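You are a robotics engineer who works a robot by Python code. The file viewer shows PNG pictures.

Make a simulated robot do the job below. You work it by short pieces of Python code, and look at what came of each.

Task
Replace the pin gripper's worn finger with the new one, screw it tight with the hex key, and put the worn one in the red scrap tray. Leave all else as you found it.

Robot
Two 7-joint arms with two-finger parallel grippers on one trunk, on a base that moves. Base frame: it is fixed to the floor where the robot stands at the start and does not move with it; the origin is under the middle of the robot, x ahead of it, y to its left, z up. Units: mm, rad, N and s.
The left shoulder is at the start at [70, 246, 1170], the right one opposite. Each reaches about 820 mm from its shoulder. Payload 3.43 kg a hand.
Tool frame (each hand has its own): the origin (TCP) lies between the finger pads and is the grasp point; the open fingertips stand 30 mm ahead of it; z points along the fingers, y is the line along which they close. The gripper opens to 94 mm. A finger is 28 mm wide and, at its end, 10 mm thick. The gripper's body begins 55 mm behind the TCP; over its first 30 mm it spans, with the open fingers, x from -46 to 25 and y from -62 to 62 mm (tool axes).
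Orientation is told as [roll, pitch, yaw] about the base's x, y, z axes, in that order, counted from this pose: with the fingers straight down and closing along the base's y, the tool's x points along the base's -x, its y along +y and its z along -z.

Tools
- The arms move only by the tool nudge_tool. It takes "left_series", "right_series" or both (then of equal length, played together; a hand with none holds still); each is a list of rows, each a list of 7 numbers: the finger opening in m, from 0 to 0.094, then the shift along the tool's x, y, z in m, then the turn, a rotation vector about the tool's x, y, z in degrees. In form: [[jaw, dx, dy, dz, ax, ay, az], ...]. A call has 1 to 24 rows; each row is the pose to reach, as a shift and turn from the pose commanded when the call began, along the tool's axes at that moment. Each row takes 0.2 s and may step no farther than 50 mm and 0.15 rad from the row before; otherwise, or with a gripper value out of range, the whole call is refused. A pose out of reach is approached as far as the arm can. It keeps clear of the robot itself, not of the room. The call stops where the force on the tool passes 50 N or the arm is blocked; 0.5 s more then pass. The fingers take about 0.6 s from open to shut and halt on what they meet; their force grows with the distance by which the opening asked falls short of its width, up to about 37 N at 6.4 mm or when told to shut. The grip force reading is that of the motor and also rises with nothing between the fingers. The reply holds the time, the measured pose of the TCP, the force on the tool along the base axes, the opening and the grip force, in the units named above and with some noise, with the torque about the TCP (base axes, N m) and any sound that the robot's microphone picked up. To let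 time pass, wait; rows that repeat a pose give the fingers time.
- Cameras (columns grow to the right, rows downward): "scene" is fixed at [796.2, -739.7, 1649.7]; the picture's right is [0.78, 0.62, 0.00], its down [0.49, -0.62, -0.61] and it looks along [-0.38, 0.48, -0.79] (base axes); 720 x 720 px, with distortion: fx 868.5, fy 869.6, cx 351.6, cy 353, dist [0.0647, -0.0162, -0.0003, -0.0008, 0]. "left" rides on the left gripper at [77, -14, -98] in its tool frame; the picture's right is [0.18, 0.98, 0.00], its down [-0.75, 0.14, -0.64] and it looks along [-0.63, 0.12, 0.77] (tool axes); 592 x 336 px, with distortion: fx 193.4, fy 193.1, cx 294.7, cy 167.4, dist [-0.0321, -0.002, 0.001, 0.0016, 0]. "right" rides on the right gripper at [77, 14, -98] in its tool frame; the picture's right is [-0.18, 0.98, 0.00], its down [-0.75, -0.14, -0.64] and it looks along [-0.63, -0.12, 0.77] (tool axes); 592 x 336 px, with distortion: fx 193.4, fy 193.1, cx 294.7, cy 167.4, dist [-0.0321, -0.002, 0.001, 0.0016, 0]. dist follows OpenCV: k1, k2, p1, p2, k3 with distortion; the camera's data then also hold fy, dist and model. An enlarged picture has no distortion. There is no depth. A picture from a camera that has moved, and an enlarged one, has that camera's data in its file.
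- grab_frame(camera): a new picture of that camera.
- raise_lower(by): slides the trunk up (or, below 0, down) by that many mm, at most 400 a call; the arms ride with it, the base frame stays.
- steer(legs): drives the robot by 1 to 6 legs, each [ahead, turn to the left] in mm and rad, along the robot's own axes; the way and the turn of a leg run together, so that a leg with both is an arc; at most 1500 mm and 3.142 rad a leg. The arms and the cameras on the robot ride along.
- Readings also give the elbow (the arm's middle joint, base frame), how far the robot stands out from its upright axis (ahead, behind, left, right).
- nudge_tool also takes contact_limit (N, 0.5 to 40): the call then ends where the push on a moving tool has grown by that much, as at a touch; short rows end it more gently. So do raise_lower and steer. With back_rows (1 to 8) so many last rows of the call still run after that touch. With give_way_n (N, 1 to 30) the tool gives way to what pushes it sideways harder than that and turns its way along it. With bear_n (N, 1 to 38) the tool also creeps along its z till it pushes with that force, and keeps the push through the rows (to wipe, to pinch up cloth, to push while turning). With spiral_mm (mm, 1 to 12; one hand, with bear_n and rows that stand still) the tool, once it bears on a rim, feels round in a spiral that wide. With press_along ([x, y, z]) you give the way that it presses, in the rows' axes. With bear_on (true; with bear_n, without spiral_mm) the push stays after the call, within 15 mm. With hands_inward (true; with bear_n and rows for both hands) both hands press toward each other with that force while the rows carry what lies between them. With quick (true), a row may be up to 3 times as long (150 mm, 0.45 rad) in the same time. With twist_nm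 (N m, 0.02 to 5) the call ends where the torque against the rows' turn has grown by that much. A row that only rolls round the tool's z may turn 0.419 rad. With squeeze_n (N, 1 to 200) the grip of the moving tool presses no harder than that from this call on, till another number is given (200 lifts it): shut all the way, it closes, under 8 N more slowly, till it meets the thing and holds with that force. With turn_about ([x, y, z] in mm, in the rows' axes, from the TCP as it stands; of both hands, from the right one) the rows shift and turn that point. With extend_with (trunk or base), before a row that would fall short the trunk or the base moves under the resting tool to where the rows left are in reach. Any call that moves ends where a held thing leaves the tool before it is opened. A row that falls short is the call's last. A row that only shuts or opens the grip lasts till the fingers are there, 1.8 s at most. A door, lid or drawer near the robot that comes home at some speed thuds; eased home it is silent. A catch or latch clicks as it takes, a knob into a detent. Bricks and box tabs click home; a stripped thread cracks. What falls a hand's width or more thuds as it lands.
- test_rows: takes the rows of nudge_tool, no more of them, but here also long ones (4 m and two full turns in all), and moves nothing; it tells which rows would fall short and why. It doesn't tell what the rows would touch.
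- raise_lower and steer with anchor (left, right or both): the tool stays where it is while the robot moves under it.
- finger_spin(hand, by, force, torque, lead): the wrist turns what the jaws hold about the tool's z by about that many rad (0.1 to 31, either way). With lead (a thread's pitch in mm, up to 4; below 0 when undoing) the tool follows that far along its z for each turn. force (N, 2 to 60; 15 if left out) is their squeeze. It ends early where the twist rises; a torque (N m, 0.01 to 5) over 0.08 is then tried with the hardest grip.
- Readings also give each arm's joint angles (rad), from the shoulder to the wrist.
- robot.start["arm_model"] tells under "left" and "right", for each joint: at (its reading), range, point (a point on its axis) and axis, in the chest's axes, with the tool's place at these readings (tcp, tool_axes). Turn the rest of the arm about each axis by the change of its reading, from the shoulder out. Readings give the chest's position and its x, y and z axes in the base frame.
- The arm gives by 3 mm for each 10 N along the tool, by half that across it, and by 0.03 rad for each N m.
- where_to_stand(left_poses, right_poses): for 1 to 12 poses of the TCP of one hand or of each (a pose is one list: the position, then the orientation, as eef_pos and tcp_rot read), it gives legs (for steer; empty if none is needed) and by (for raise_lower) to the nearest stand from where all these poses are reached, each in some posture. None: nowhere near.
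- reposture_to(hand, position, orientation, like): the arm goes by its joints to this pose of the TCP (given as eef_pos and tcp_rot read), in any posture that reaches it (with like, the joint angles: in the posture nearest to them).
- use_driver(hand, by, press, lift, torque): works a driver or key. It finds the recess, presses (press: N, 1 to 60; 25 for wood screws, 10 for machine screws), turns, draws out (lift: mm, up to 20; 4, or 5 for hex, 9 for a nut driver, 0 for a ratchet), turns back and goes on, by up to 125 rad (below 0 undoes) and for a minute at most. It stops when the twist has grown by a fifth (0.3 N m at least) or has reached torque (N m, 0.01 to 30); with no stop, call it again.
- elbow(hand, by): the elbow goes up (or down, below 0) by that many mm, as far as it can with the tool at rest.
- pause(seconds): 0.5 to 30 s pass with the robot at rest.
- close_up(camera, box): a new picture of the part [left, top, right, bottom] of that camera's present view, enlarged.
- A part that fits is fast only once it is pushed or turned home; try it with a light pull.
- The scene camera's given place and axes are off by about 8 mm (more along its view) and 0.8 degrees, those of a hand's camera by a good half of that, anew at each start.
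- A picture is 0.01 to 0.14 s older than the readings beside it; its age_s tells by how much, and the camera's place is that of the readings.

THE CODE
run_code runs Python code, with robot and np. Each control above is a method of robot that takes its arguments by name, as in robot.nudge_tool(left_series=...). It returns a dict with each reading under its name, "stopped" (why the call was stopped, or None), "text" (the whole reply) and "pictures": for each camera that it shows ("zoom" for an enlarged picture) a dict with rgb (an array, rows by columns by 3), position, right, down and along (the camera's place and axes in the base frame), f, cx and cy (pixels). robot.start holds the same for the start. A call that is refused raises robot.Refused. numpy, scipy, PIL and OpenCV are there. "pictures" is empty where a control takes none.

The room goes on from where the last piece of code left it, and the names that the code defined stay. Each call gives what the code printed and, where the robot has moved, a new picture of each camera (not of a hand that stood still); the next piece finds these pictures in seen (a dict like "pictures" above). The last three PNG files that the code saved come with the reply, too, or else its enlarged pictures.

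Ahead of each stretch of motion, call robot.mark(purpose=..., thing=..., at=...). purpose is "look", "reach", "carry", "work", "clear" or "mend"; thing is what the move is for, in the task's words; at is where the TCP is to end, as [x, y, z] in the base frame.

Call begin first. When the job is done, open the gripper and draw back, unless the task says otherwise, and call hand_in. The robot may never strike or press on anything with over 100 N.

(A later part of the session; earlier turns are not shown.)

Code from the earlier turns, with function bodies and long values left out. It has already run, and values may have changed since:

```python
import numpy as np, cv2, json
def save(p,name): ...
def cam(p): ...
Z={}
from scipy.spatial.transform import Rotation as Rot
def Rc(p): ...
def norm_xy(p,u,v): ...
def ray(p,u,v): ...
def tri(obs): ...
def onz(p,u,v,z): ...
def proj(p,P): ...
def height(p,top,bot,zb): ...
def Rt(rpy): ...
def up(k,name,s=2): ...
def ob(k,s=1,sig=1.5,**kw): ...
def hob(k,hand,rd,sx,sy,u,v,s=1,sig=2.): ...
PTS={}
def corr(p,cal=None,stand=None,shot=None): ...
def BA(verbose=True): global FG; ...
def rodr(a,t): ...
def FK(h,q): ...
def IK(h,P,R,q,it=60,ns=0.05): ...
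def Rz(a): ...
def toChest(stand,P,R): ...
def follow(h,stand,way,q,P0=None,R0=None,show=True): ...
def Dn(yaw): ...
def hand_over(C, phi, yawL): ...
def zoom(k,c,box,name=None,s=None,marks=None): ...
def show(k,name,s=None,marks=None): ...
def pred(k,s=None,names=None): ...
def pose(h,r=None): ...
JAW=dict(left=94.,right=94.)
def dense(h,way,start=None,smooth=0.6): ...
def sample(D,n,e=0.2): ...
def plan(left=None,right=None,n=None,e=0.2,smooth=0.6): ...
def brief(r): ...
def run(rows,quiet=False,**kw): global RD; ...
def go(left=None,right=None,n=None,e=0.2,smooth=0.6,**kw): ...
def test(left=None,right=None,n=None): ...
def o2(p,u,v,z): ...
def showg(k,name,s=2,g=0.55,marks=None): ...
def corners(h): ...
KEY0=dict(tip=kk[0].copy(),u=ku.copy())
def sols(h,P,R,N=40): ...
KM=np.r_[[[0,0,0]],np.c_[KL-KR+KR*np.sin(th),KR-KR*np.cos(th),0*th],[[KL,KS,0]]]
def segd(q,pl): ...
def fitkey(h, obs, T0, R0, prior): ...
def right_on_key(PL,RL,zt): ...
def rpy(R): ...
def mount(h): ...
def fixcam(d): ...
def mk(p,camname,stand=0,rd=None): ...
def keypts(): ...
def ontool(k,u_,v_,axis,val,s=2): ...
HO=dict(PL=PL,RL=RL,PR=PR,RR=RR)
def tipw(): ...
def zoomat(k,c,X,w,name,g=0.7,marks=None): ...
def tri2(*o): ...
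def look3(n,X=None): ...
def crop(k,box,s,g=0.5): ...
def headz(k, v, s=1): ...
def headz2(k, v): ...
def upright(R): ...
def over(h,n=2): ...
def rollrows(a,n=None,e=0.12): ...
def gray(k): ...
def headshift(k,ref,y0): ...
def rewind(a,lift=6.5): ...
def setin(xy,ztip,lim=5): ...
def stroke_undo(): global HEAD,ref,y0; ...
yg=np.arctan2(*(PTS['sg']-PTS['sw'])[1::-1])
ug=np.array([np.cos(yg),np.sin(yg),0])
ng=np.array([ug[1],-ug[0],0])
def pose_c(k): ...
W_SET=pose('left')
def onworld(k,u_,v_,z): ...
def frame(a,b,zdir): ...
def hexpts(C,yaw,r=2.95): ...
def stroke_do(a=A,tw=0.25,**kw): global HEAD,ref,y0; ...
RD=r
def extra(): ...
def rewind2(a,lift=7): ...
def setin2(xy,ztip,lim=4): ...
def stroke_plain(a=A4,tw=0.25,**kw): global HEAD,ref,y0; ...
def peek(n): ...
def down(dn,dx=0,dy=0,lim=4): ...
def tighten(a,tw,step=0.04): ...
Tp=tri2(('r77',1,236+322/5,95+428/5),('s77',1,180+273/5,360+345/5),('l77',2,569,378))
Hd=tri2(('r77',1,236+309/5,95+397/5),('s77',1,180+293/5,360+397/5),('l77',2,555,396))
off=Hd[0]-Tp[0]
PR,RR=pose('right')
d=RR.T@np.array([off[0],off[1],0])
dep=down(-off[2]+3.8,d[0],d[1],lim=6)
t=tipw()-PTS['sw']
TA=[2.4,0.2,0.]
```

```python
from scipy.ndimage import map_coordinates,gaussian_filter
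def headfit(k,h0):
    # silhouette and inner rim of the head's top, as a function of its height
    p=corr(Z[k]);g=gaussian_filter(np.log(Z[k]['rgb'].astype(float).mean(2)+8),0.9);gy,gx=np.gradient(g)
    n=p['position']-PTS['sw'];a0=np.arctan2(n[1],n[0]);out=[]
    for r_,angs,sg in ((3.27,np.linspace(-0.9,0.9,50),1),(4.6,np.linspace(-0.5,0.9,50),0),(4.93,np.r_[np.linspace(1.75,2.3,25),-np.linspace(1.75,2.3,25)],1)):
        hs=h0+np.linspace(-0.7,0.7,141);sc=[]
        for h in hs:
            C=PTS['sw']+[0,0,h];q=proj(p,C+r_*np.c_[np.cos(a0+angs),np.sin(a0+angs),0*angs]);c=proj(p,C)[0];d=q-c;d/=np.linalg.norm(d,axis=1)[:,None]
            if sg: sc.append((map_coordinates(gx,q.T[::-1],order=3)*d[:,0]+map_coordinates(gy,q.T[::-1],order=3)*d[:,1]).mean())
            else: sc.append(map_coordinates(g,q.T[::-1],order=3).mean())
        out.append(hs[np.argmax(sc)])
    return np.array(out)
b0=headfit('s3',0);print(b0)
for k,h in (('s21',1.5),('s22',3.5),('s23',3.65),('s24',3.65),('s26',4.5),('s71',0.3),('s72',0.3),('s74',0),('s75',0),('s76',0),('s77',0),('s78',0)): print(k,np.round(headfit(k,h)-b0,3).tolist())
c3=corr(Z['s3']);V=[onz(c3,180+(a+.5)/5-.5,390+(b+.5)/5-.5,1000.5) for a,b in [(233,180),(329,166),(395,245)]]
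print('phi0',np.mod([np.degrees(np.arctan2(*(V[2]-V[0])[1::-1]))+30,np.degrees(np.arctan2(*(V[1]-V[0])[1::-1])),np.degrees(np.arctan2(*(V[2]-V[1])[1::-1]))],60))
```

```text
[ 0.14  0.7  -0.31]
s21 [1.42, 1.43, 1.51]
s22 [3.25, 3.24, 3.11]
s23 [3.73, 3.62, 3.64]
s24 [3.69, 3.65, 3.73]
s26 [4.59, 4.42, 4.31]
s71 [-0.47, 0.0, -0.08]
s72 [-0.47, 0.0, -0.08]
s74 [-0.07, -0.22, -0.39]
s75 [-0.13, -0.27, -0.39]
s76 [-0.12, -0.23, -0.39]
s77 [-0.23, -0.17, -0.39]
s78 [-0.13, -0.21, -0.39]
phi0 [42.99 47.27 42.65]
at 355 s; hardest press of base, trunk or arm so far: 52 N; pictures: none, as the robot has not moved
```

```python
a=-0.44;n=6
run(dict(right_series=[[0,0,0,0,0,0,float(np.degrees(a*f))] for f in (0.12,0.35,0.6,0.8,0.93,1)]),turn_about=TA)
print(tipw()-PTS['sw'])
```

```text
left [775.5, -286.5, 1128.5] [-0.006, 0.847, 1.268] F [1.3, -0.2, 0.0] T [-0.01, -0.01, 0.0] w 28.8 0.0 q [1.758, 1.089, 1.569, 1.484, 1.913, 1.693, -1.712]
right [615.3, -412.3, 1097.7] [-0.006, -0.002, 1.895] F [1.0, -1.8, 6.2] T [-0.04, -0.12, 0.13] w 4.4 36.7 q [1.991, 0.101, 1.484, 1.532, -0.557, -1.873, -0.157]
t 356.2 chest [190.8, -378.5, 1166.1] stopped: None ["right joints allow a turn about the tool's z of: [3.84, -3.491]", 'hardest press of base, trunk or arm so far: 52 N', 'stops so far: 1']
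[ 0.94 -1.33 -3.85]
at 356 s; hardest press of base, trunk or arm so far: 52 N; pictures: scene, right
```

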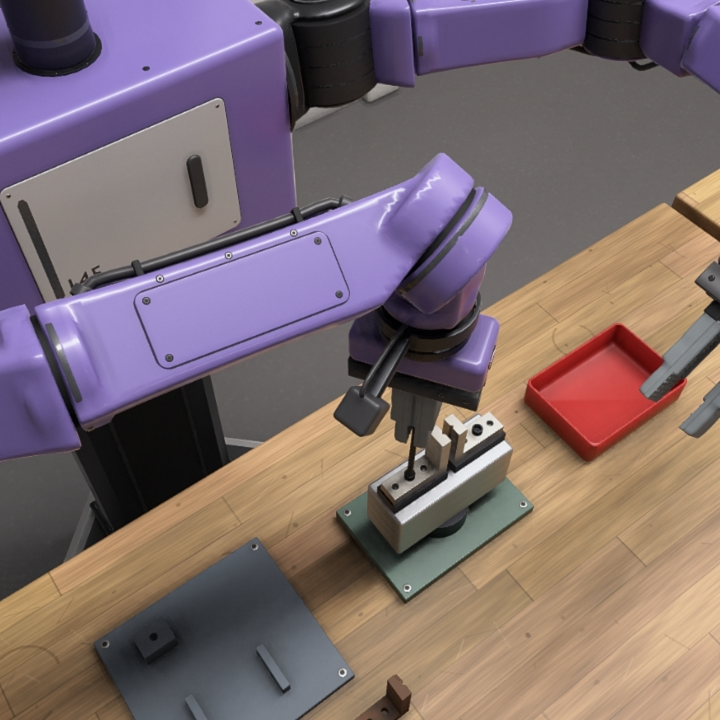

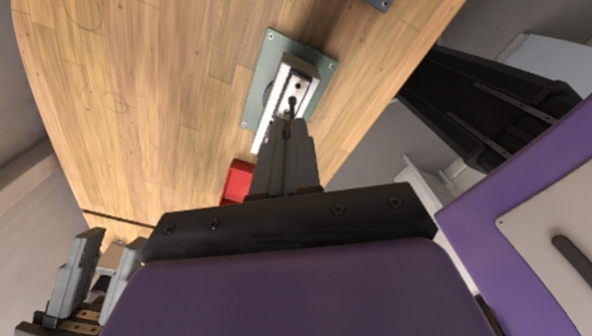

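```python
robot.mark(purpose='clear',thing='hex key',at=list(map(float,np.array(RD['right_eef_pos'])+[0,0,18])))
run(dict(right_series=[[0,0,0,-z_/1000,0,0,a_] for z_,a_ in ((1.5,-1.5),(5,-1.7),(11,-1.7),(18,-1.7))]),turn_about=TA,quiet=True)
print(RD['right_force'],RD['right_grip_width'],tipw()-PTS['sw'])
zoom('s80','scene',[370,400,490,520],'a.png');zoom('r80','right',[242,70,340,126]);showg('r80','b.png',g=0.7)
# key frame in the right hand; in the left hand it is to lie with the short arm 30 deg up
kx=np.array([-0.016,0,-1.]);kx/=np.linalg.norm(kx);ky=np.array([-1.,0,0]);ky-=kx*(kx@ky);ky/=np.linalg.norm(ky);KR_R=np.c_[kx,ky,np.cross(kx,ky)];KT_R=np.array([2.4,0.2,100.0])
c30,s30=np.cos(np.pi/6),0.5
KR_L2=np.c_[[1,0,0],[0,-c30,-s30],np.cross([1,0,0],[0,-c30,-s30])];KT_L2=np.array([-46,0,17.5])
PL2=np.array([602,-492,1092.]);RL2=HO['RL']
RR2=RL2@KR_L2@KR_R.T;PR2=PL2+RL2@KT_L2-RR2@KT_R;print(PR2,rpy(RR2))
PR,RR=pose('right')
Dr=dense('right',[(PR+[-3,-15,18],RR,0),(PR2,RR2,0)]);Dl=dense('left',[(PL2-RL2[:,2]*75,RL2,22),(PL2-RL2[:,2]*42,RL2,20)])
Rw=sample(Dr,17,0.2);Lw=[[0.028,0,0,0,0,0,0]]*9+sample(Dl,12,0.25);Rw+=Rw[-1:]*4
rows=dict(left_series=Lw,right_series=Rw);print(robot.test_rows(**rows)['text'])
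```

```text
[0.1, 0.1, -1.3] 4.1 [ 0.13  0.59 12.94]
[ 588.23 -538.68 1121.14] [0.6558984098458727, -0.34696151531654973, 0.09344693908693774]
every row is in reach
at 357 s; hardest press of base, trunk or arm so far: 52 N; pictures: scene, right, a.png, b.png
```

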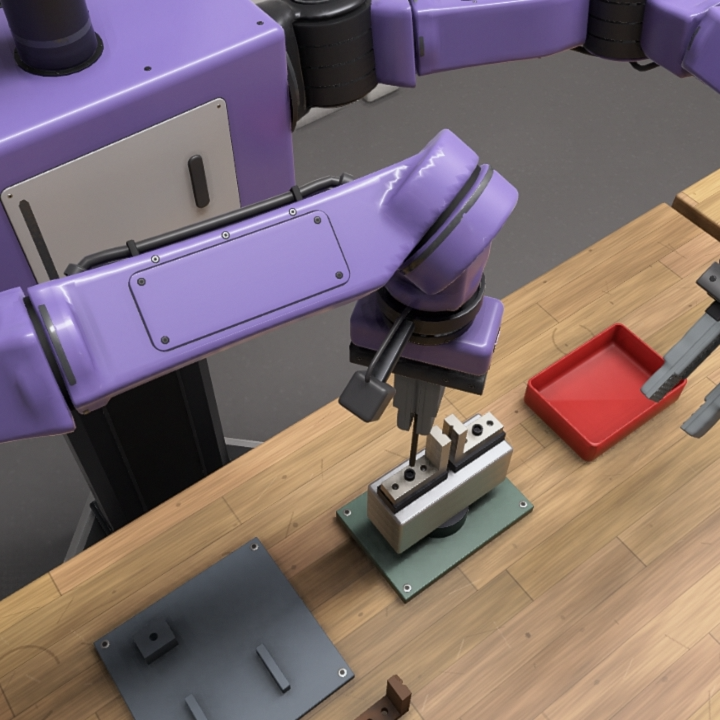

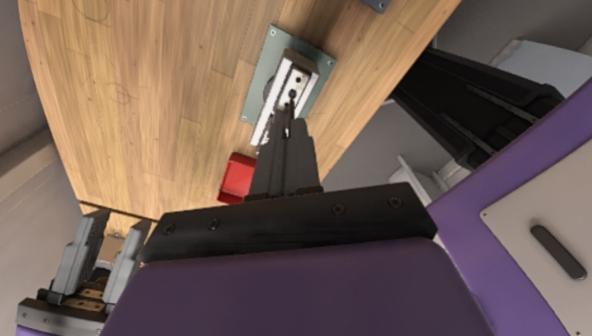

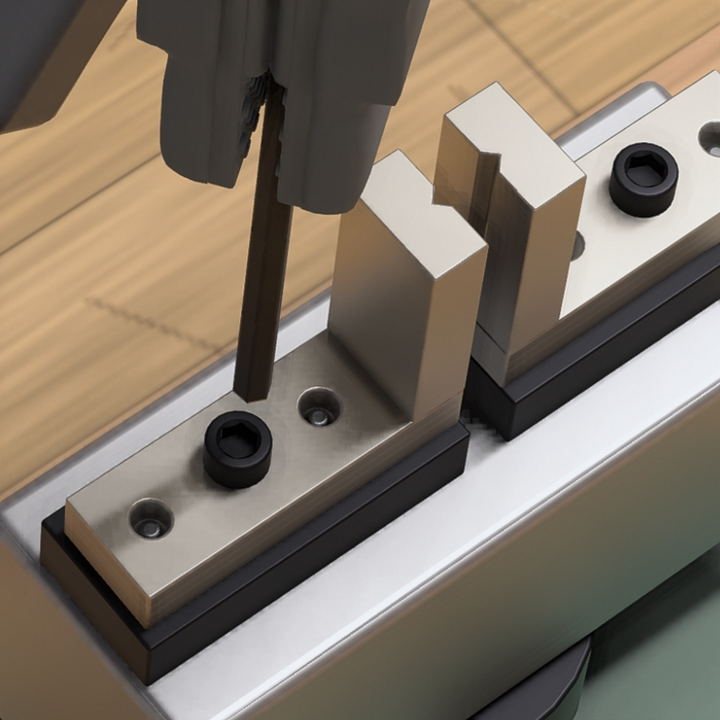

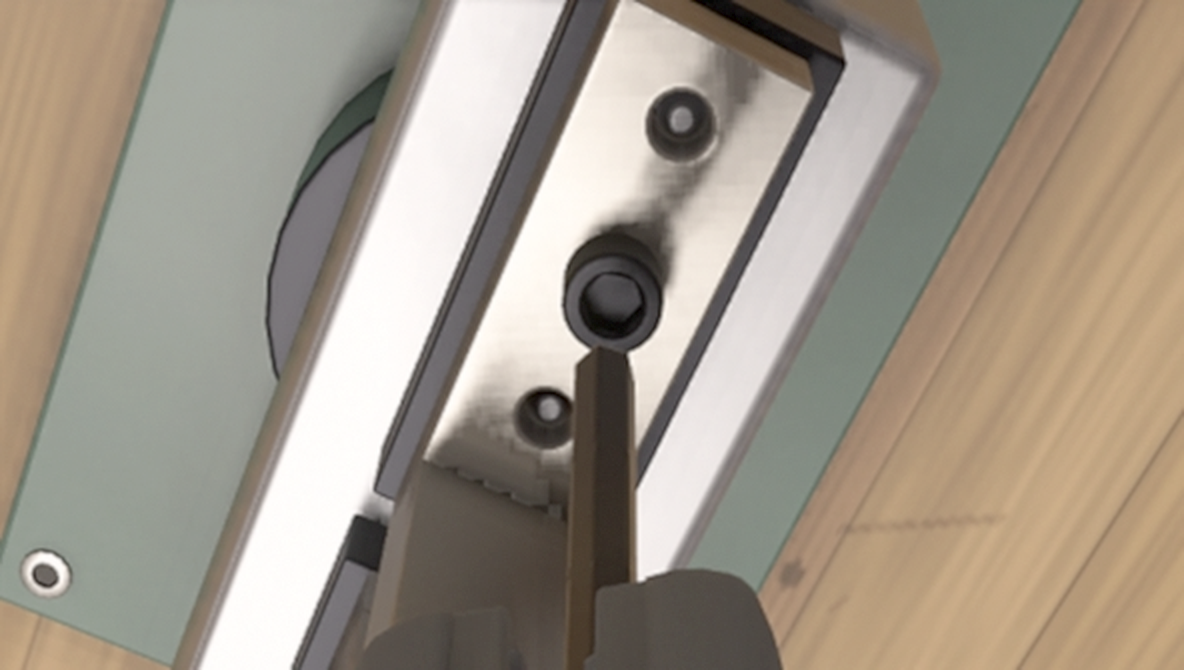

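```python
robot.mark(purpose='carry',thing='hex key',at=list(map(float,PR2)))
run(rows)
def keyptsR():
    PR,RR=pose('right');return (KM@KR_R.T+KT_R)@RR.T+PR
K=keyptsR()
zoomat('r81','right',K[0]*0.7+K[1]*0.3,130,'a.png',marks=K);zoomat('s81','scene',(K[0]+K[-1])/2,130,'b.png',marks=K);zoomat('l81','left',(K[0]+K[1])/2,220,'c.png',marks=K)
```

```text
left [610.9, -463.3, 1121.4] [0.011, 0.852, 1.269] F [0.4, -0.2, -0.1] T [0.02, 0.0, 0.01] w 20.7 0.0 q [1.761, 0.925, 1.593, 2.037, 1.911, 1.098, -0.909]
right [587.0, -538.9, 1122.0] [0.652, -0.346, 0.095] F [-0.5, 0.2, 0.1] T [-0.02, -0.02, -0.01] w 4.1 36.7 q [2.087, 0.935, 1.302, 2.082, -0.602, -1.061, 0.787]
t 362.0 chest [190.7, -379.0, 1167.9] stopped: None ["left joints allow a turn about the tool's z of: [2.094, -4.363]", "right joints allow a turn about the tool's z of: [3.491, -4.363]", 'hardest press of base, trunk or arm so far: 52 N', 'stops so far: 1']
at 362 s; hardest press of base, trunk or arm so far: 52 N; pictures: scene, right, left, a.png, b.png, c.png
```

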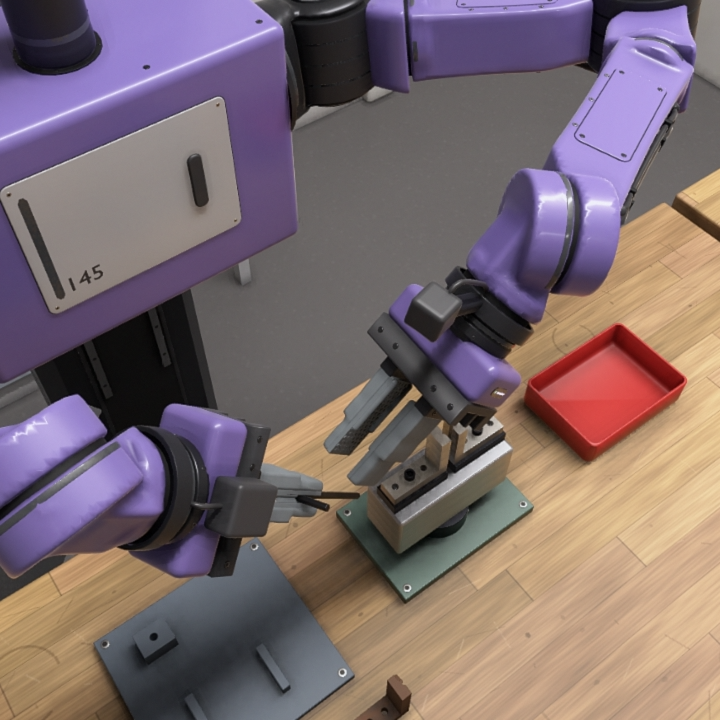

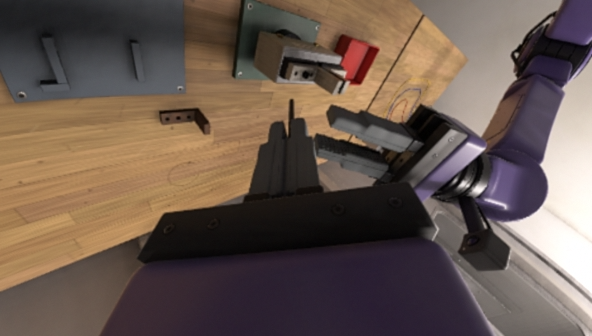

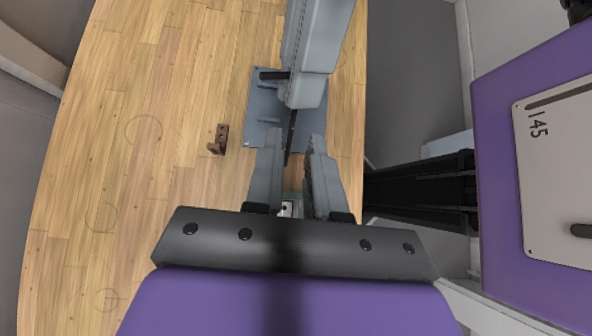

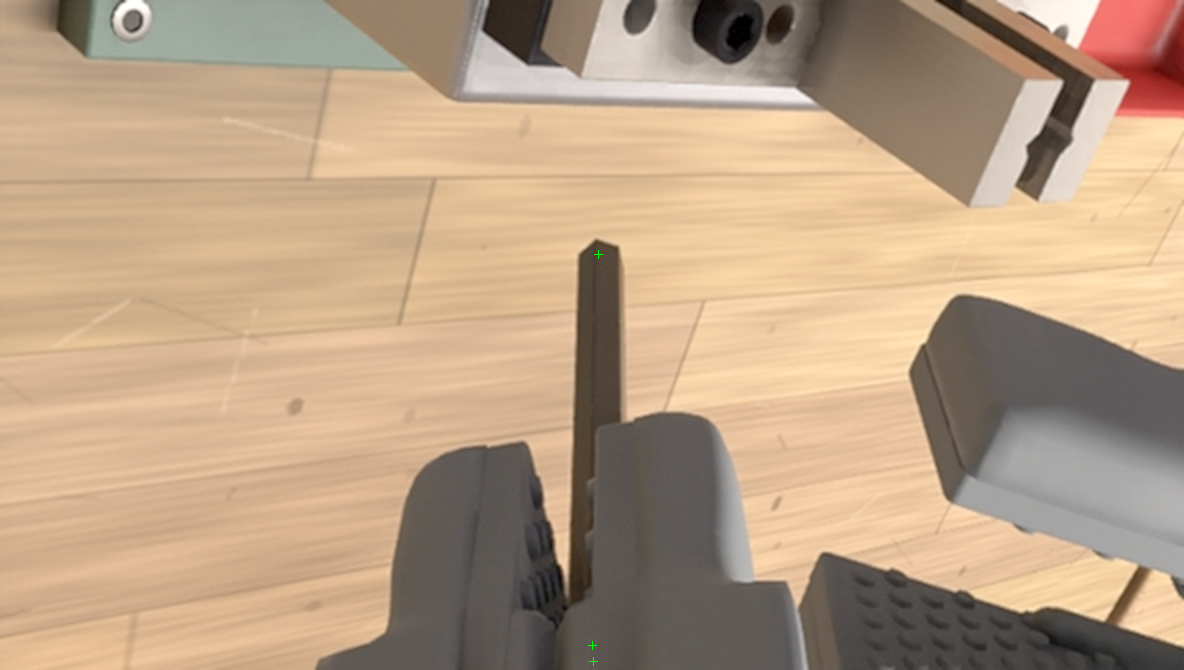

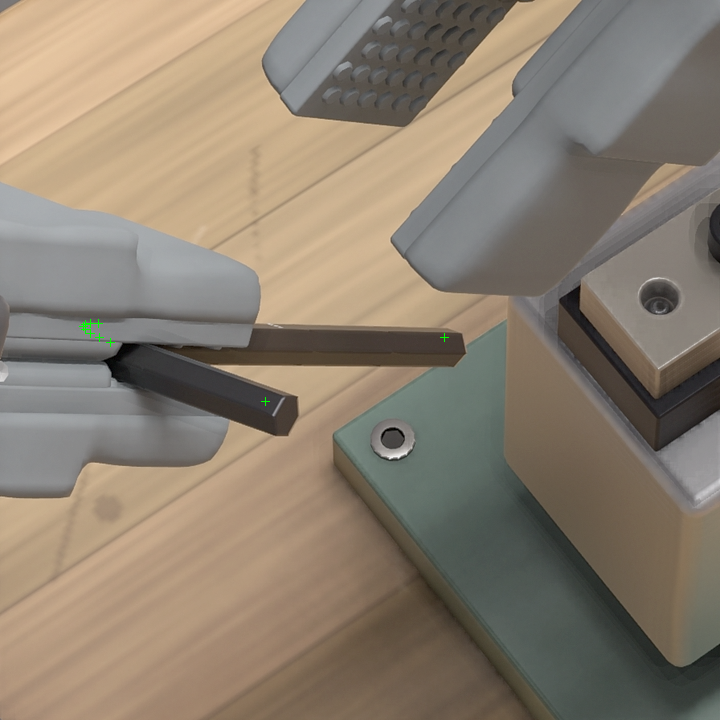

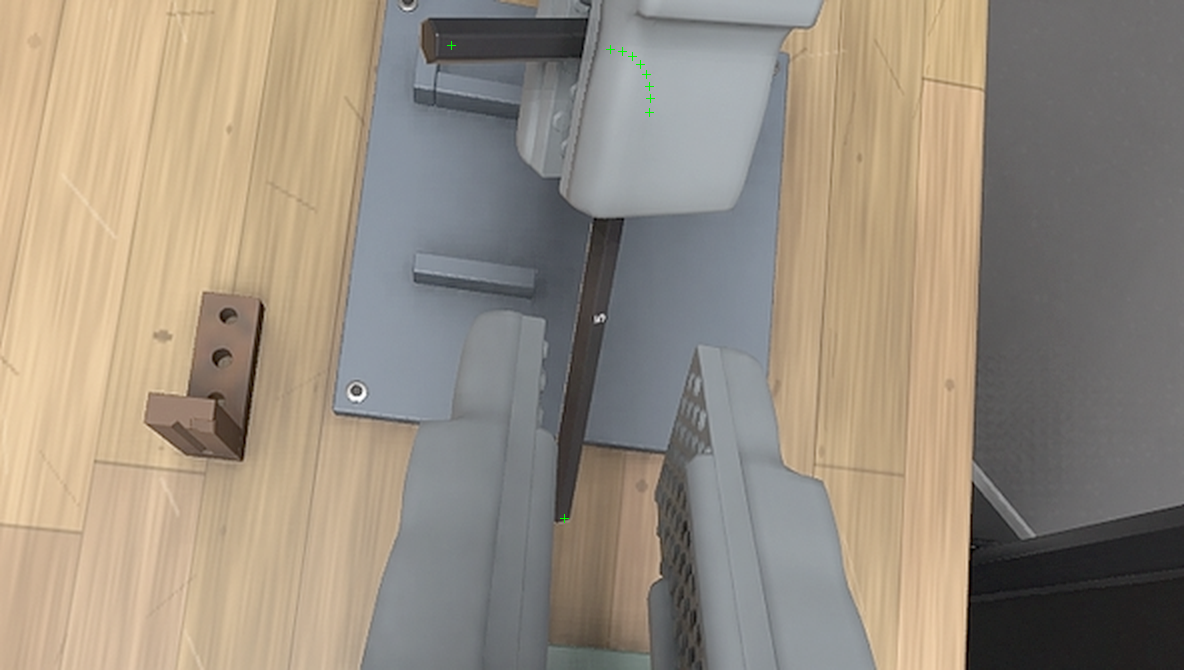

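```python
pr_=pose('right')
obs=[('s81',pr_,1,*o) for o in [(458,347,'t'),(286,416,'e'),(280,345,'l')]]+[('l81',pr_,2,*o) for o in [(430,42,'e'),(520,38,'l'),(608,230,'l'),(583,380,'l'),(563,517,'t')]]+[('r81',pr_,2,*o) for o in [(601,258,'t'),(599,400,'l')]]
KT_R,KR_R=fitkey('right',obs,KT_R,KR_R,lambda T,R:[T[1]/.3,R[1,0]/.004,R[1,1]/.02]);print(KT_R,np.round(KR_R,3).tolist())
PR,RR=pr_;RLg=RR@KR_R@KR_L2.T;PLg=PR+RR@KT_R-RLg@KT_L2;PL,RL=pose('left')
print(RL.T@(PLg-PL),np.degrees(Rot.from_matrix(RL.T@RLg).as_rotvec()))
robot.mark(purpose='reach',thing='hex key',at=list(map(float,PLg)))
go(left=[(PLg,RLg,15)],n=5,contact_limit=5)
PL,RL=pose('left');PR,RR=pose('right');print('key tip in left',RL.T@(PR+RR@KT_R-PL),np.round(RL.T@RR@KR_R,3).tolist())
zoom('l82','left',[220,40,380,180]);showg('l82','c.png',g=0.7,marks=keyptsR());zoom('r82','right',[240,75,370,149]);showg('r82','a.png',g=0.7,marks=keyptsR())
```

```text
res [-2.2 -1.7 -1.   0.1 -2.7 -1.4  1.4  3.   0.3  1.1 -3.   0.5 -1.4  3.9 -1.8 -1.2 -1.6  0.2]
[  0.48  -0.36 100.18] [[-0.028, -1.0, 0.004], [-0.006, 0.005, 1.0], [-1.0, 0.028, -0.006]]
[-1.54 -1.89 41.53] [ 0.69  0.08 -0.77]
left [602.4, -491.9, 1091.2] [0.012, 0.852, 1.29] F [0.0, -0.2, 1.2] T [-0.06, -0.01, 0.03] w 15.5 0.1 q [1.724, 0.843, 1.55, 2.037, 1.852, 0.983, -0.806]
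right [587.1, -538.9, 1121.9] [0.653, -0.345, 0.096] F [0.4, 0.1, 0.1] T [0.02, 0.0, -0.02] w 4.1 37.0 q [2.087, 0.935, 1.302, 2.082, -0.602, -1.061, 0.787]
t 364.3 chest [190.8, -379.0, 1167.9] stopped: None ["left joints allow a turn about the tool's z of: [2.094, -4.363]", 'hardest press of base, trunk or arm so far: 52 N', 'stops so far: 1']
key tip in left [-44.52  -0.91  16.76] [[1.0, -0.002, 0.0], [-0.001, -0.867, 0.498], [-0.001, -0.498, -0.867]]
at 364 s; hardest press of base, trunk or arm so far: 52 N; pictures: scene, left, c.png, a.png
```

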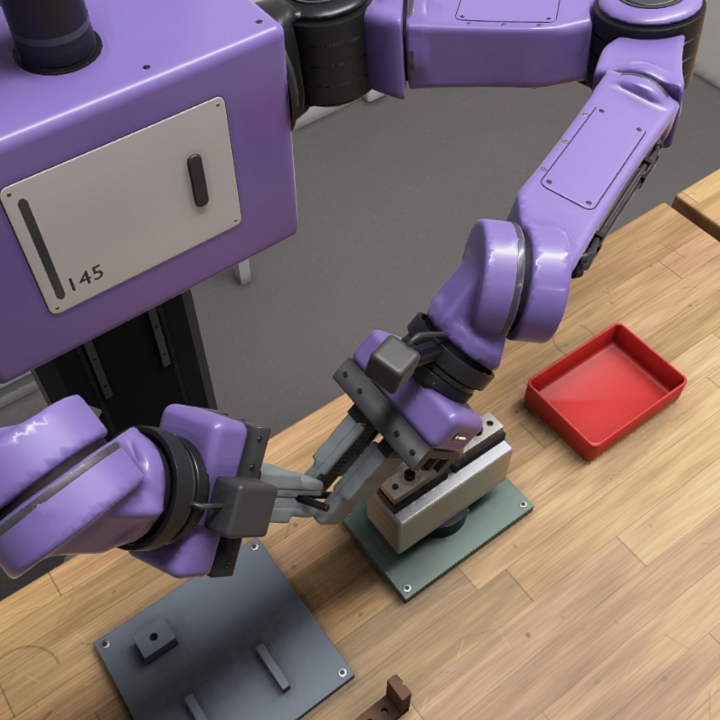

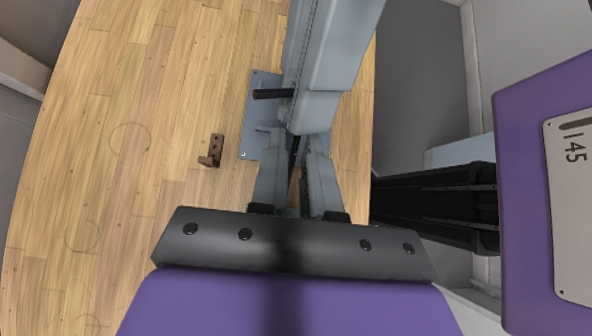

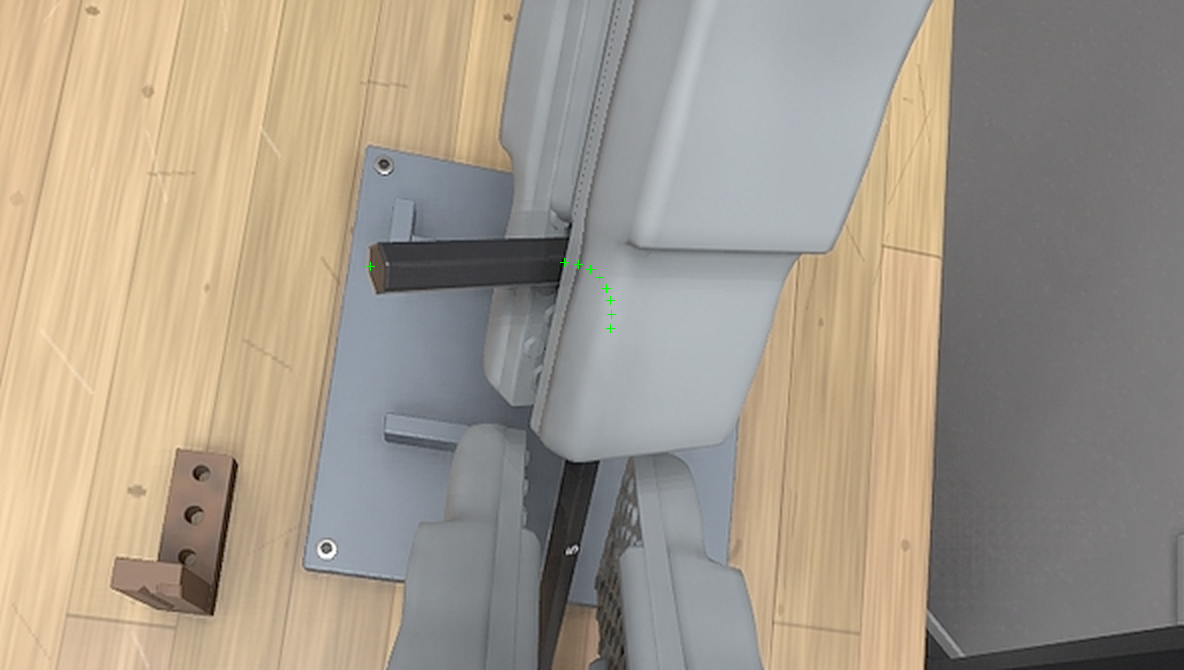

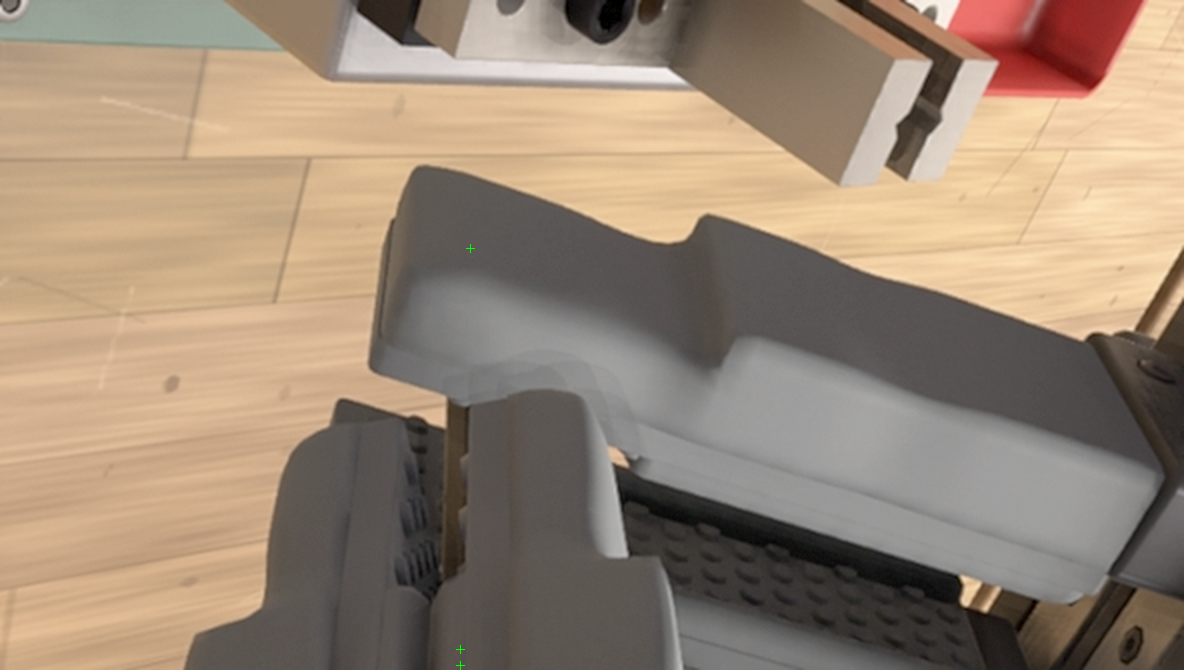

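```python
run(dict(left_series=[[0.010,0,-0.0007,0,0,0,0],[0.0,0,-0.0007,0,0,0,0],[0.0,0,-0.0007,0,0,0,0]]),squeeze_n=200)
PL,RL=pose('left');PR,RR=pose('right');KT_L=RL.T@(PR+RR@KT_R-PL);KR_L=RL.T@RR@KR_R;print(KT_L)
if 3<RD['left_grip_width']<5.5 and RD['left_grip_force']>30:
    REND=np.array([500,-800,1190.])
    robot.mark(purpose='clear',thing='hex key',at=list(map(float,PR-RR[:,2]*50)))
    run(dict(right_series=[[0.012,0,0,0,0,0,0],[0.018,0,0,0,0,0,0],[0.022,0,0,-0.002,0,0,0],[0.026,0,0,-0.012,0,0,0],[0.03,0,0,-0.03,0,0,0],[0.034,0,0,-0.045,0,0,0]]))
    zoom('l83','left',[220,40,380,180]);showg('l83','c.png',g=0.7,marks=keypts());zoomat('s83','scene',keypts()[3],130,'b.png',marks=keypts());zoomat('r83','right',keypts()[3],130,'a.png',marks=keypts())
```

```text
left [603.6, -492.4, 1091.8] [0.019, 0.853, 1.297] F [0.4, -0.4, 0.7] T [-0.01, 0.11, 0.1] w 4.4 37.2 q [1.724, 0.841, 1.55, 2.032, 1.854, 0.984, -0.806]
right [587.1, -538.9, 1121.9] [0.653, -0.348, 0.092] F [0.5, 1.1, -0.7] T [-0.02, -0.08, -0.09] w 4.1 36.6 q [2.089, 0.937, 1.3, 2.086, -0.609, -1.056, 0.791]
t 365.0 chest [190.8, -379.0, 1167.9] stopped: None ["left joints allow a turn about the tool's z of: [2.094, -4.363]", 'hardest press of base, trunk or arm so far: 52 N', 'stops so far: 1']
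[-45.07  -0.33  16.9 ]
left [603.3, -492.3, 1091.7] [0.012, 0.85, 1.29] F [0.3, -0.2, 0.8] T [0.01, 0.01, -0.01] w 4.4 36.8 q [1.724, 0.841, 1.55, 2.033, 1.852, 0.984, -0.81]
right [577.0, -567.6, 1154.6] [0.658, -0.345, 0.09] F [0.1, 0.9, 0.1] T [0.0, -0.01, 0.01] w 34.3 0.0 q [2.126, 1.019, 1.347, 2.072, -0.499, -1.194, 0.796]
t 367.1 chest [190.5, -379.0, 1168.3] stopped: None ["right joints allow a turn about the tool's z of: [3.142, -4.363]", 'hardest press of base, trunk or arm so far: 52 N', 'stops so far: 1']
at 367 s; hardest press of base, trunk or arm so far: 52 N; pictures: scene, right, left, c.png, b.png, a.png
```

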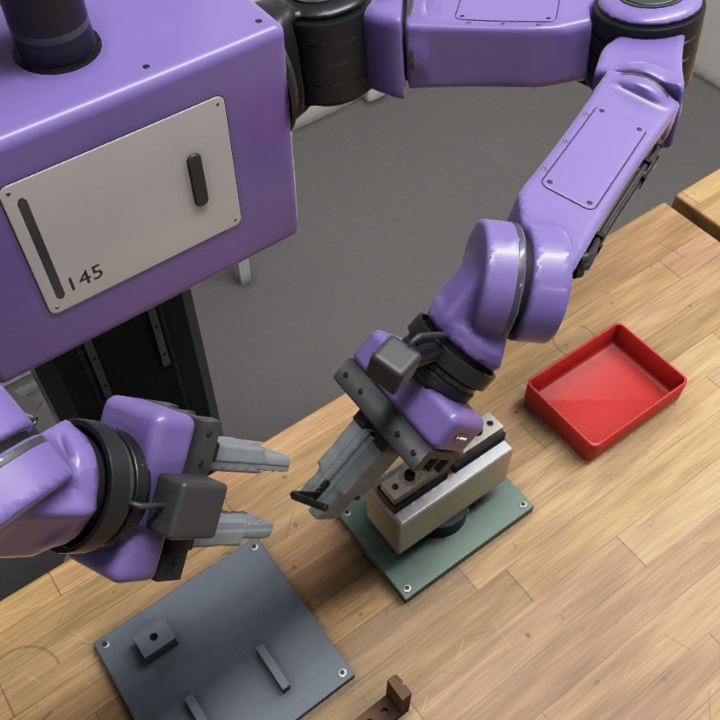

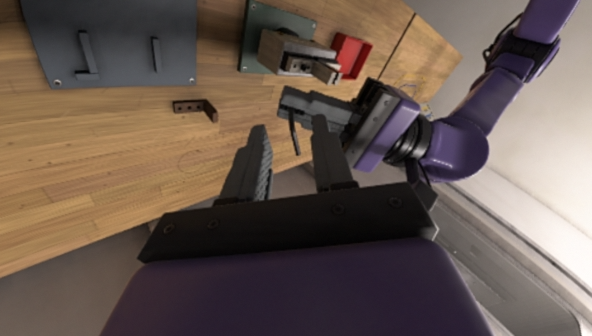

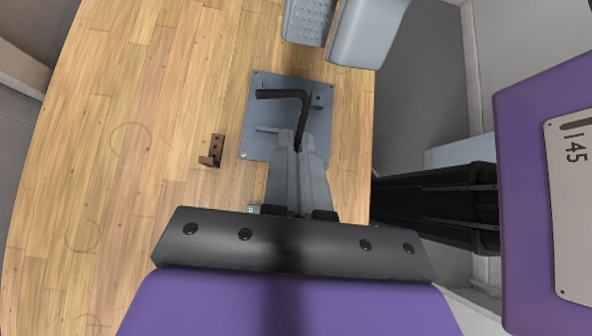

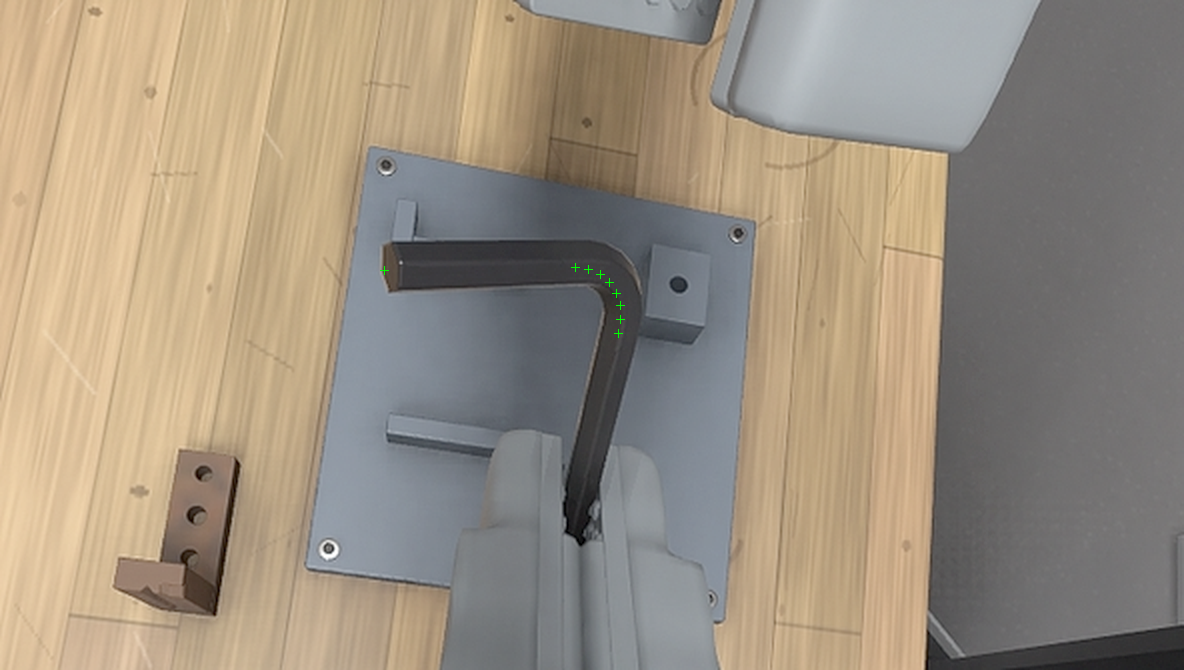

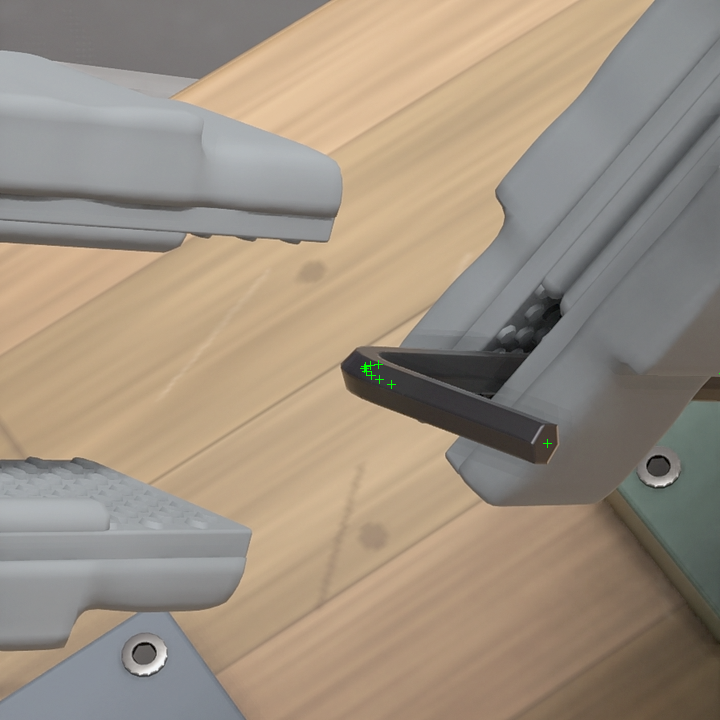

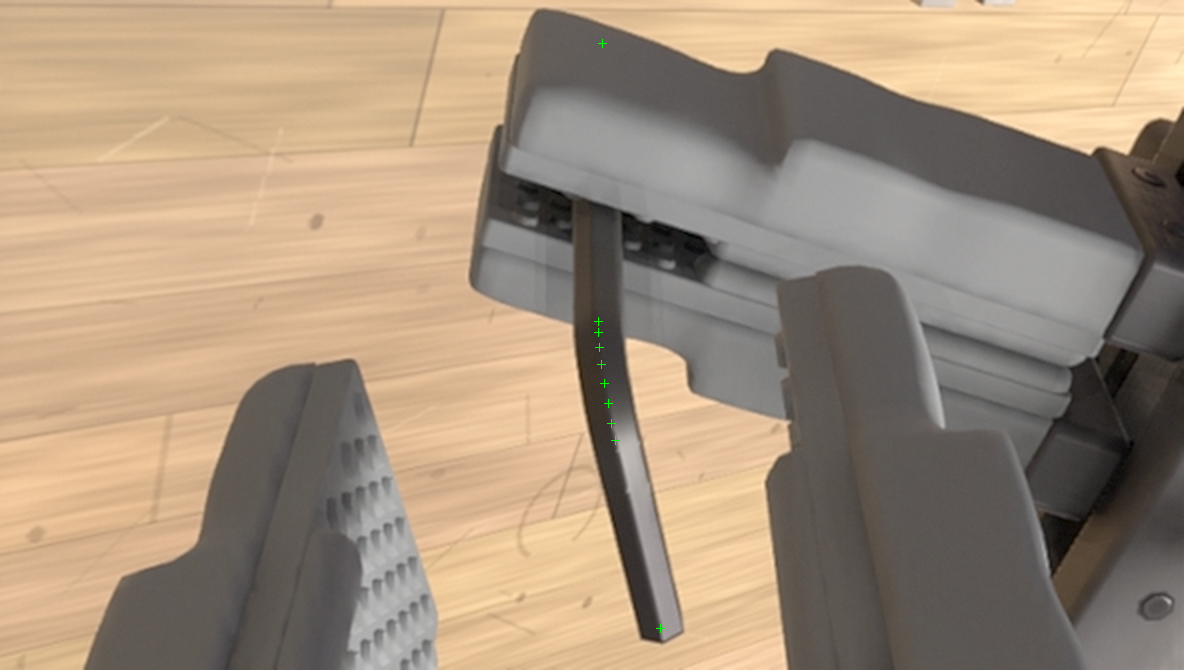

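```python
print(pose('left'), pose('right'), JAW)
print(KT_L, KR_L, KEY0, W_SET, yg, ug, ng)
print(PTS)
print(RD['text'])
```

```text
(array([ 603.3, -492.3, 1091.7]), array([[-0.18, -0.96, -0.22],
       [-0.63,  0.29, -0.72],
       [ 0.75,  0.01, -0.66]])) (array([ 577. , -567.6, 1154.6]), array([[-0.94, -0.28,  0.21],
       [-0.08,  0.77,  0.63],
       [-0.34,  0.58, -0.74]])) {'left': 0.0, 'right': 34.0}
[-45.07  -0.33  16.9 ] [[ 1.    0.01 -0.  ]
 [ 0.01 -0.87  0.5 ]
 [ 0.   -0.5  -0.87]] {'tip': array([ 599.95, -574.02,  902.  ]), 'u': array([0.28, 0.96, 0.  ])} (array([ 700.5, -545.7,  915.5]), array([[-0.27, -0.96, -0.  ],
       [-0.96,  0.27, -0.  ],
       [ 0.  ,  0.  , -1.  ]])) 1.2928441321408812 [0.27 0.96 0.  ] [ 0.96 -0.27  0.  ]
{'bh': array([ 505.77, -632.94,  905.44]), 'gb_fl': array([ 691.2 , -319.83,  892.32]), 'gb_fr': array([ 651.66, -458.32,  892.32]), 'gb_nl': array([ 600.89, -294.14,  892.32]), 'gb_nr': array([ 561.3 , -432.35,  892.32]), 'gh2': array([ 641.  , -324.23,  995.57]), 'k5': array([ 587.64, -619.93,  905.08]), 'kend': array([ 607.26, -671.91,  901.95]), 'ktip': array([ 600.69, -574.07,  901.59]), 'nc1': array([ 567.85, -593.53,  897.49]), 'nc2': array([ 570.65, -574.44,  897.48]), 'nh1': array([ 530.64, -578.46,  897.49]), 'nh2': array([ 546.03, -580.75,  897.49]), 'nh3': array([ 561.41, -582.93,  897.49]), 'pb_fl': array([ 650.85, -552.78,  888.09]), 'pb_fr': array([ 608.03, -700.84,  888.11]), 'pb_nl': array([ 512.06, -512.96,  888.1 ]), 'pb_nr': array([ 469.85, -660.99,  888.09]), 'sg': array([ 636.45, -339.08, 1001.23]), 'sw': array([ 615.32, -413.18, 1001.25]), 'nt1': array([ 520.21, -586.82,  937.61]), 'nt2': array([ 523.  , -567.63,  937.61]), 'wc1': array([ 618.68, -438.32,  995.54]), 'wc2': array([ 599.74, -432.89,  995.56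]), 'wh1': array([ 611.35, -428.12,  995.56]), 'wh2': array([ 619.81, -398.48,  995.57]), 'wt1': array([ 631.8 , -392.13, 1035.52]), 'wt2': array([ 612.83, -386.93, 1035.51]), 'tip1': array([ 613.57, -412.92, 1014.13]), 'sh': array([ 615.78, -413.24, 1006.33])}
time_s: 367.1
left_eef_pos: [603.3, -492.3, 1091.7]
left_tcp_rot: [0.012, 0.85, 1.29]
left_force: [0.3, -0.2, 0.8]
left_torque: [0.01, 0.01, -0.01]
left_grip_width: 4.4
left_grip_force: 36.8
left_joint angles: [1.724, 0.841, 1.55, 2.033, 1.852, 0.984, -0.81]
left_elbow: [580.8, -26.6, 1201.7]
right_eef_pos: [577.0, -567.6, 1154.6]
right_tcp_rot: [0.658, -0.345, 0.09]
right_force: [0.1, 0.9, 0.1]
right_torque: [0.0, -0.01, 0.01]
right_grip_width: 34.3
right_grip_force: 0.0
right_joint angles: [2.126, 1.019, 1.347, 2.072, -0.499, -1.194, 0.796]
right_elbow: [279.7, -898.3, 1256.2]
right joints allow a turn about the tool's z of: [3.142, -4.363]
trunk travel left (down, up): [-748.0, 92.0]
robot x, y, heading: [191.7, -380.8, -0.268]
stands out: [493.0, 272.0, 505.0, 548.0]
chest position: [190.5, -379.0, 1168.3]
chest axes: [[0.9642, -0.2652, 0.0], [0.2652, 0.9642, 0.0001], [-0.0001, -0.0001, 1.0]]
hardest press of base, trunk or arm so far: 52 N
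stops so far: 1
at 367 s; hardest press of base, trunk or arm so far: 52 N; pictures: none, as the robot has not moved
```

```python
zoomat('sr1','scene',np.array([595,-620,900.]),200,'sr1.png',marks=np.array([PTS['ktip'],PTS['k5'],PTS['kend']]))
zoom('sall','scene',[0,0,720,720],'sall.png')
zoom('lall','left',[0,0,592,336],'lall.png',2)
print(KM)
```

```text
[[ 0.    0.    0.  ]
 [82.7   0.    0.  ]
 [84.7   0.23  0.  ]
 [86.6   0.89  0.  ]
 [88.31  1.96  0.  ]
 [89.74  3.39  0.  ]
 [90.81  5.1   0.  ]
 [91.47  7.    0.  ]
 [91.7   9.    0.  ]
 [91.7  33.8   0.  ]]
at 367 s; hardest press of base, trunk or arm so far: 52 N; pictures: sr1.png, sall.png, lall.png
```

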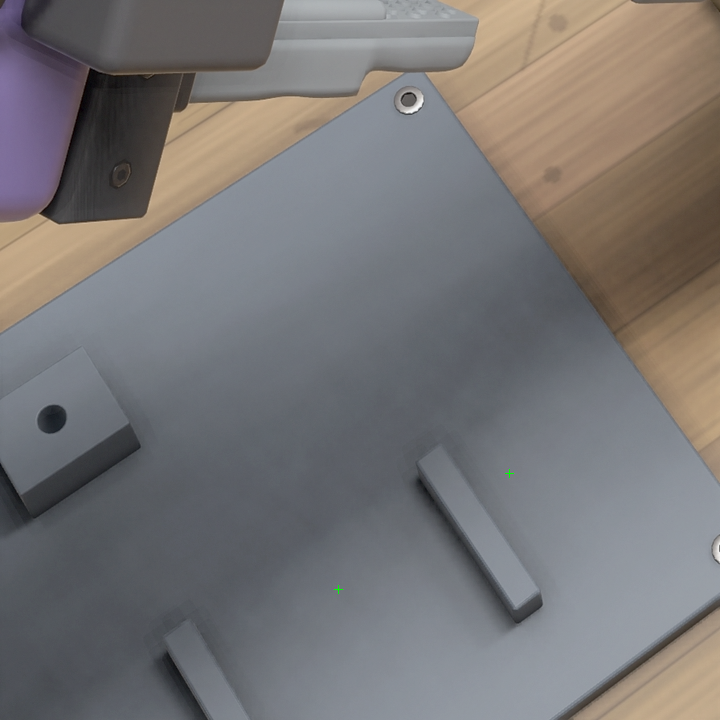

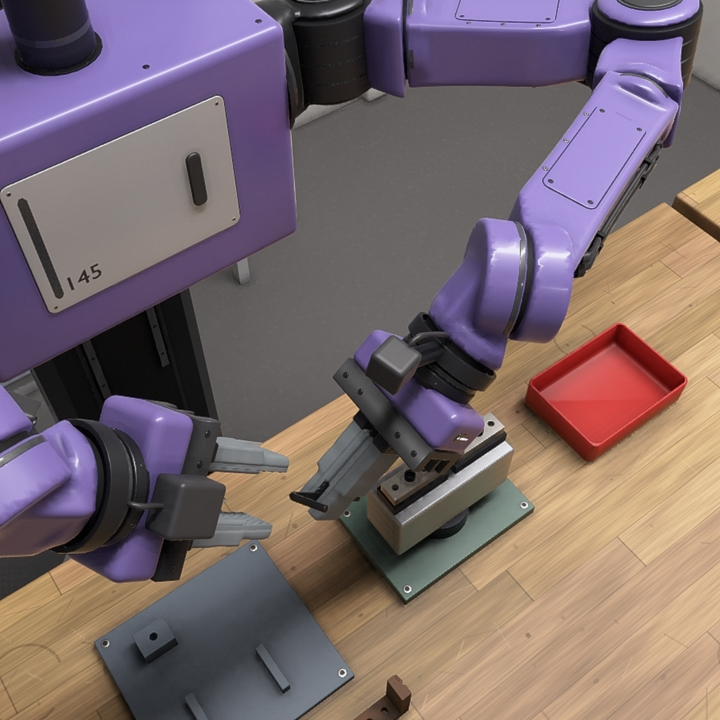

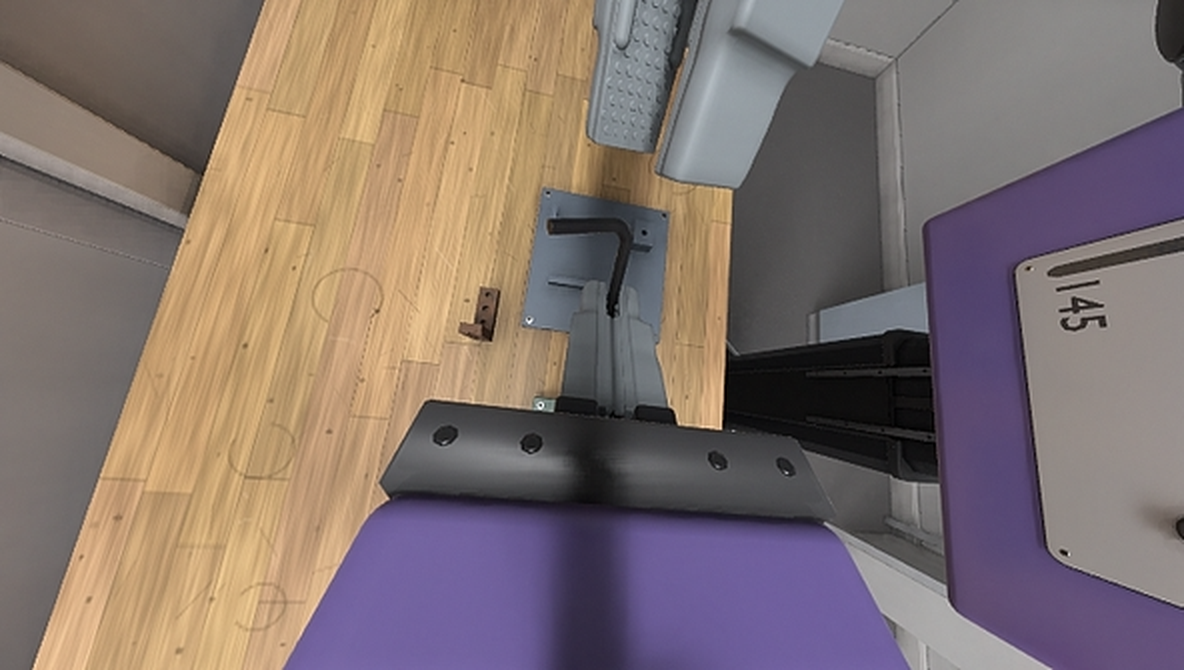

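```python
zoomat('lr1','left',np.array([595,-620,900.]),110,'lr1.png',marks=np.array([PTS['ktip'],PTS['k5'],PTS['kend']]))
zoom('str','scene',[510,305,710,505],'str.png')
print([k for k in Z.keys()])
```

```text
['g', 'p', 'r1', 'l1', 'l2', 'r2', 's2', 's3', 'hl', 'hr', 'rf', 'lf', 't', 'r3', 'S0', 'rfa', 'rfb', 'lfa', 'l3', 'l4', 'r4', 'hl2', 'l5', 'l6', 'l7', 'l8', 'l9', 's4', 'l10', 'r5', 'l11', 'l12', 'l13', 'r6', 'l14', 'r7', 's5', 'r8', 's6', 'l15', 'r9', 's7', 'r10', 'l16', 'r11', 's8', 'l17', 's9', 'r12', 's10', 'l18', 'r20', 's20', 'l20', 's21', 'l21', 's22', 'r22', 'l22', 's23', 'l23', 's24', 'r24', 'l24', 's25', 'l25', 's26', 's27', 'l27', 'r27', 's30', 's31', 's33', 'l34', 's34', 'l35', 's35', 'l36', 'l37', 's37', 'l38', 's38', 'l39', 's39', 'l40', 'l41', 's41', 'l42', 'l43', 's43', 'l44', 's44', 'l45', 's45', 'l46', 'l47', 's47', 'l48', 's48', 's50', 'r50', 'l50', 's51', 'l51', 's52', 's60', 'l60', 'r60', 's61', 'r61', 's53', 's54', 's55', 's56', 's57', 's63', 'r63', 's70', 'r70', 's58', 's71', 's72', 'r72', 'l72', 's59', 's74', 'l74', 's75', 's76', 's77', 'r77', 'l77', 's78', 'r78', 's79', 'l79', 's80', 'r80', 'r81', 's81', 'l81', 'l82', 'r82', 'l83', 's83', 'r83', 'sr1', 'sall', 'lall', 'lr1', 'str']
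at 367 s; hardest press of base, trunk or arm so far: 52 N; pictures: lr1.png, str.png
```

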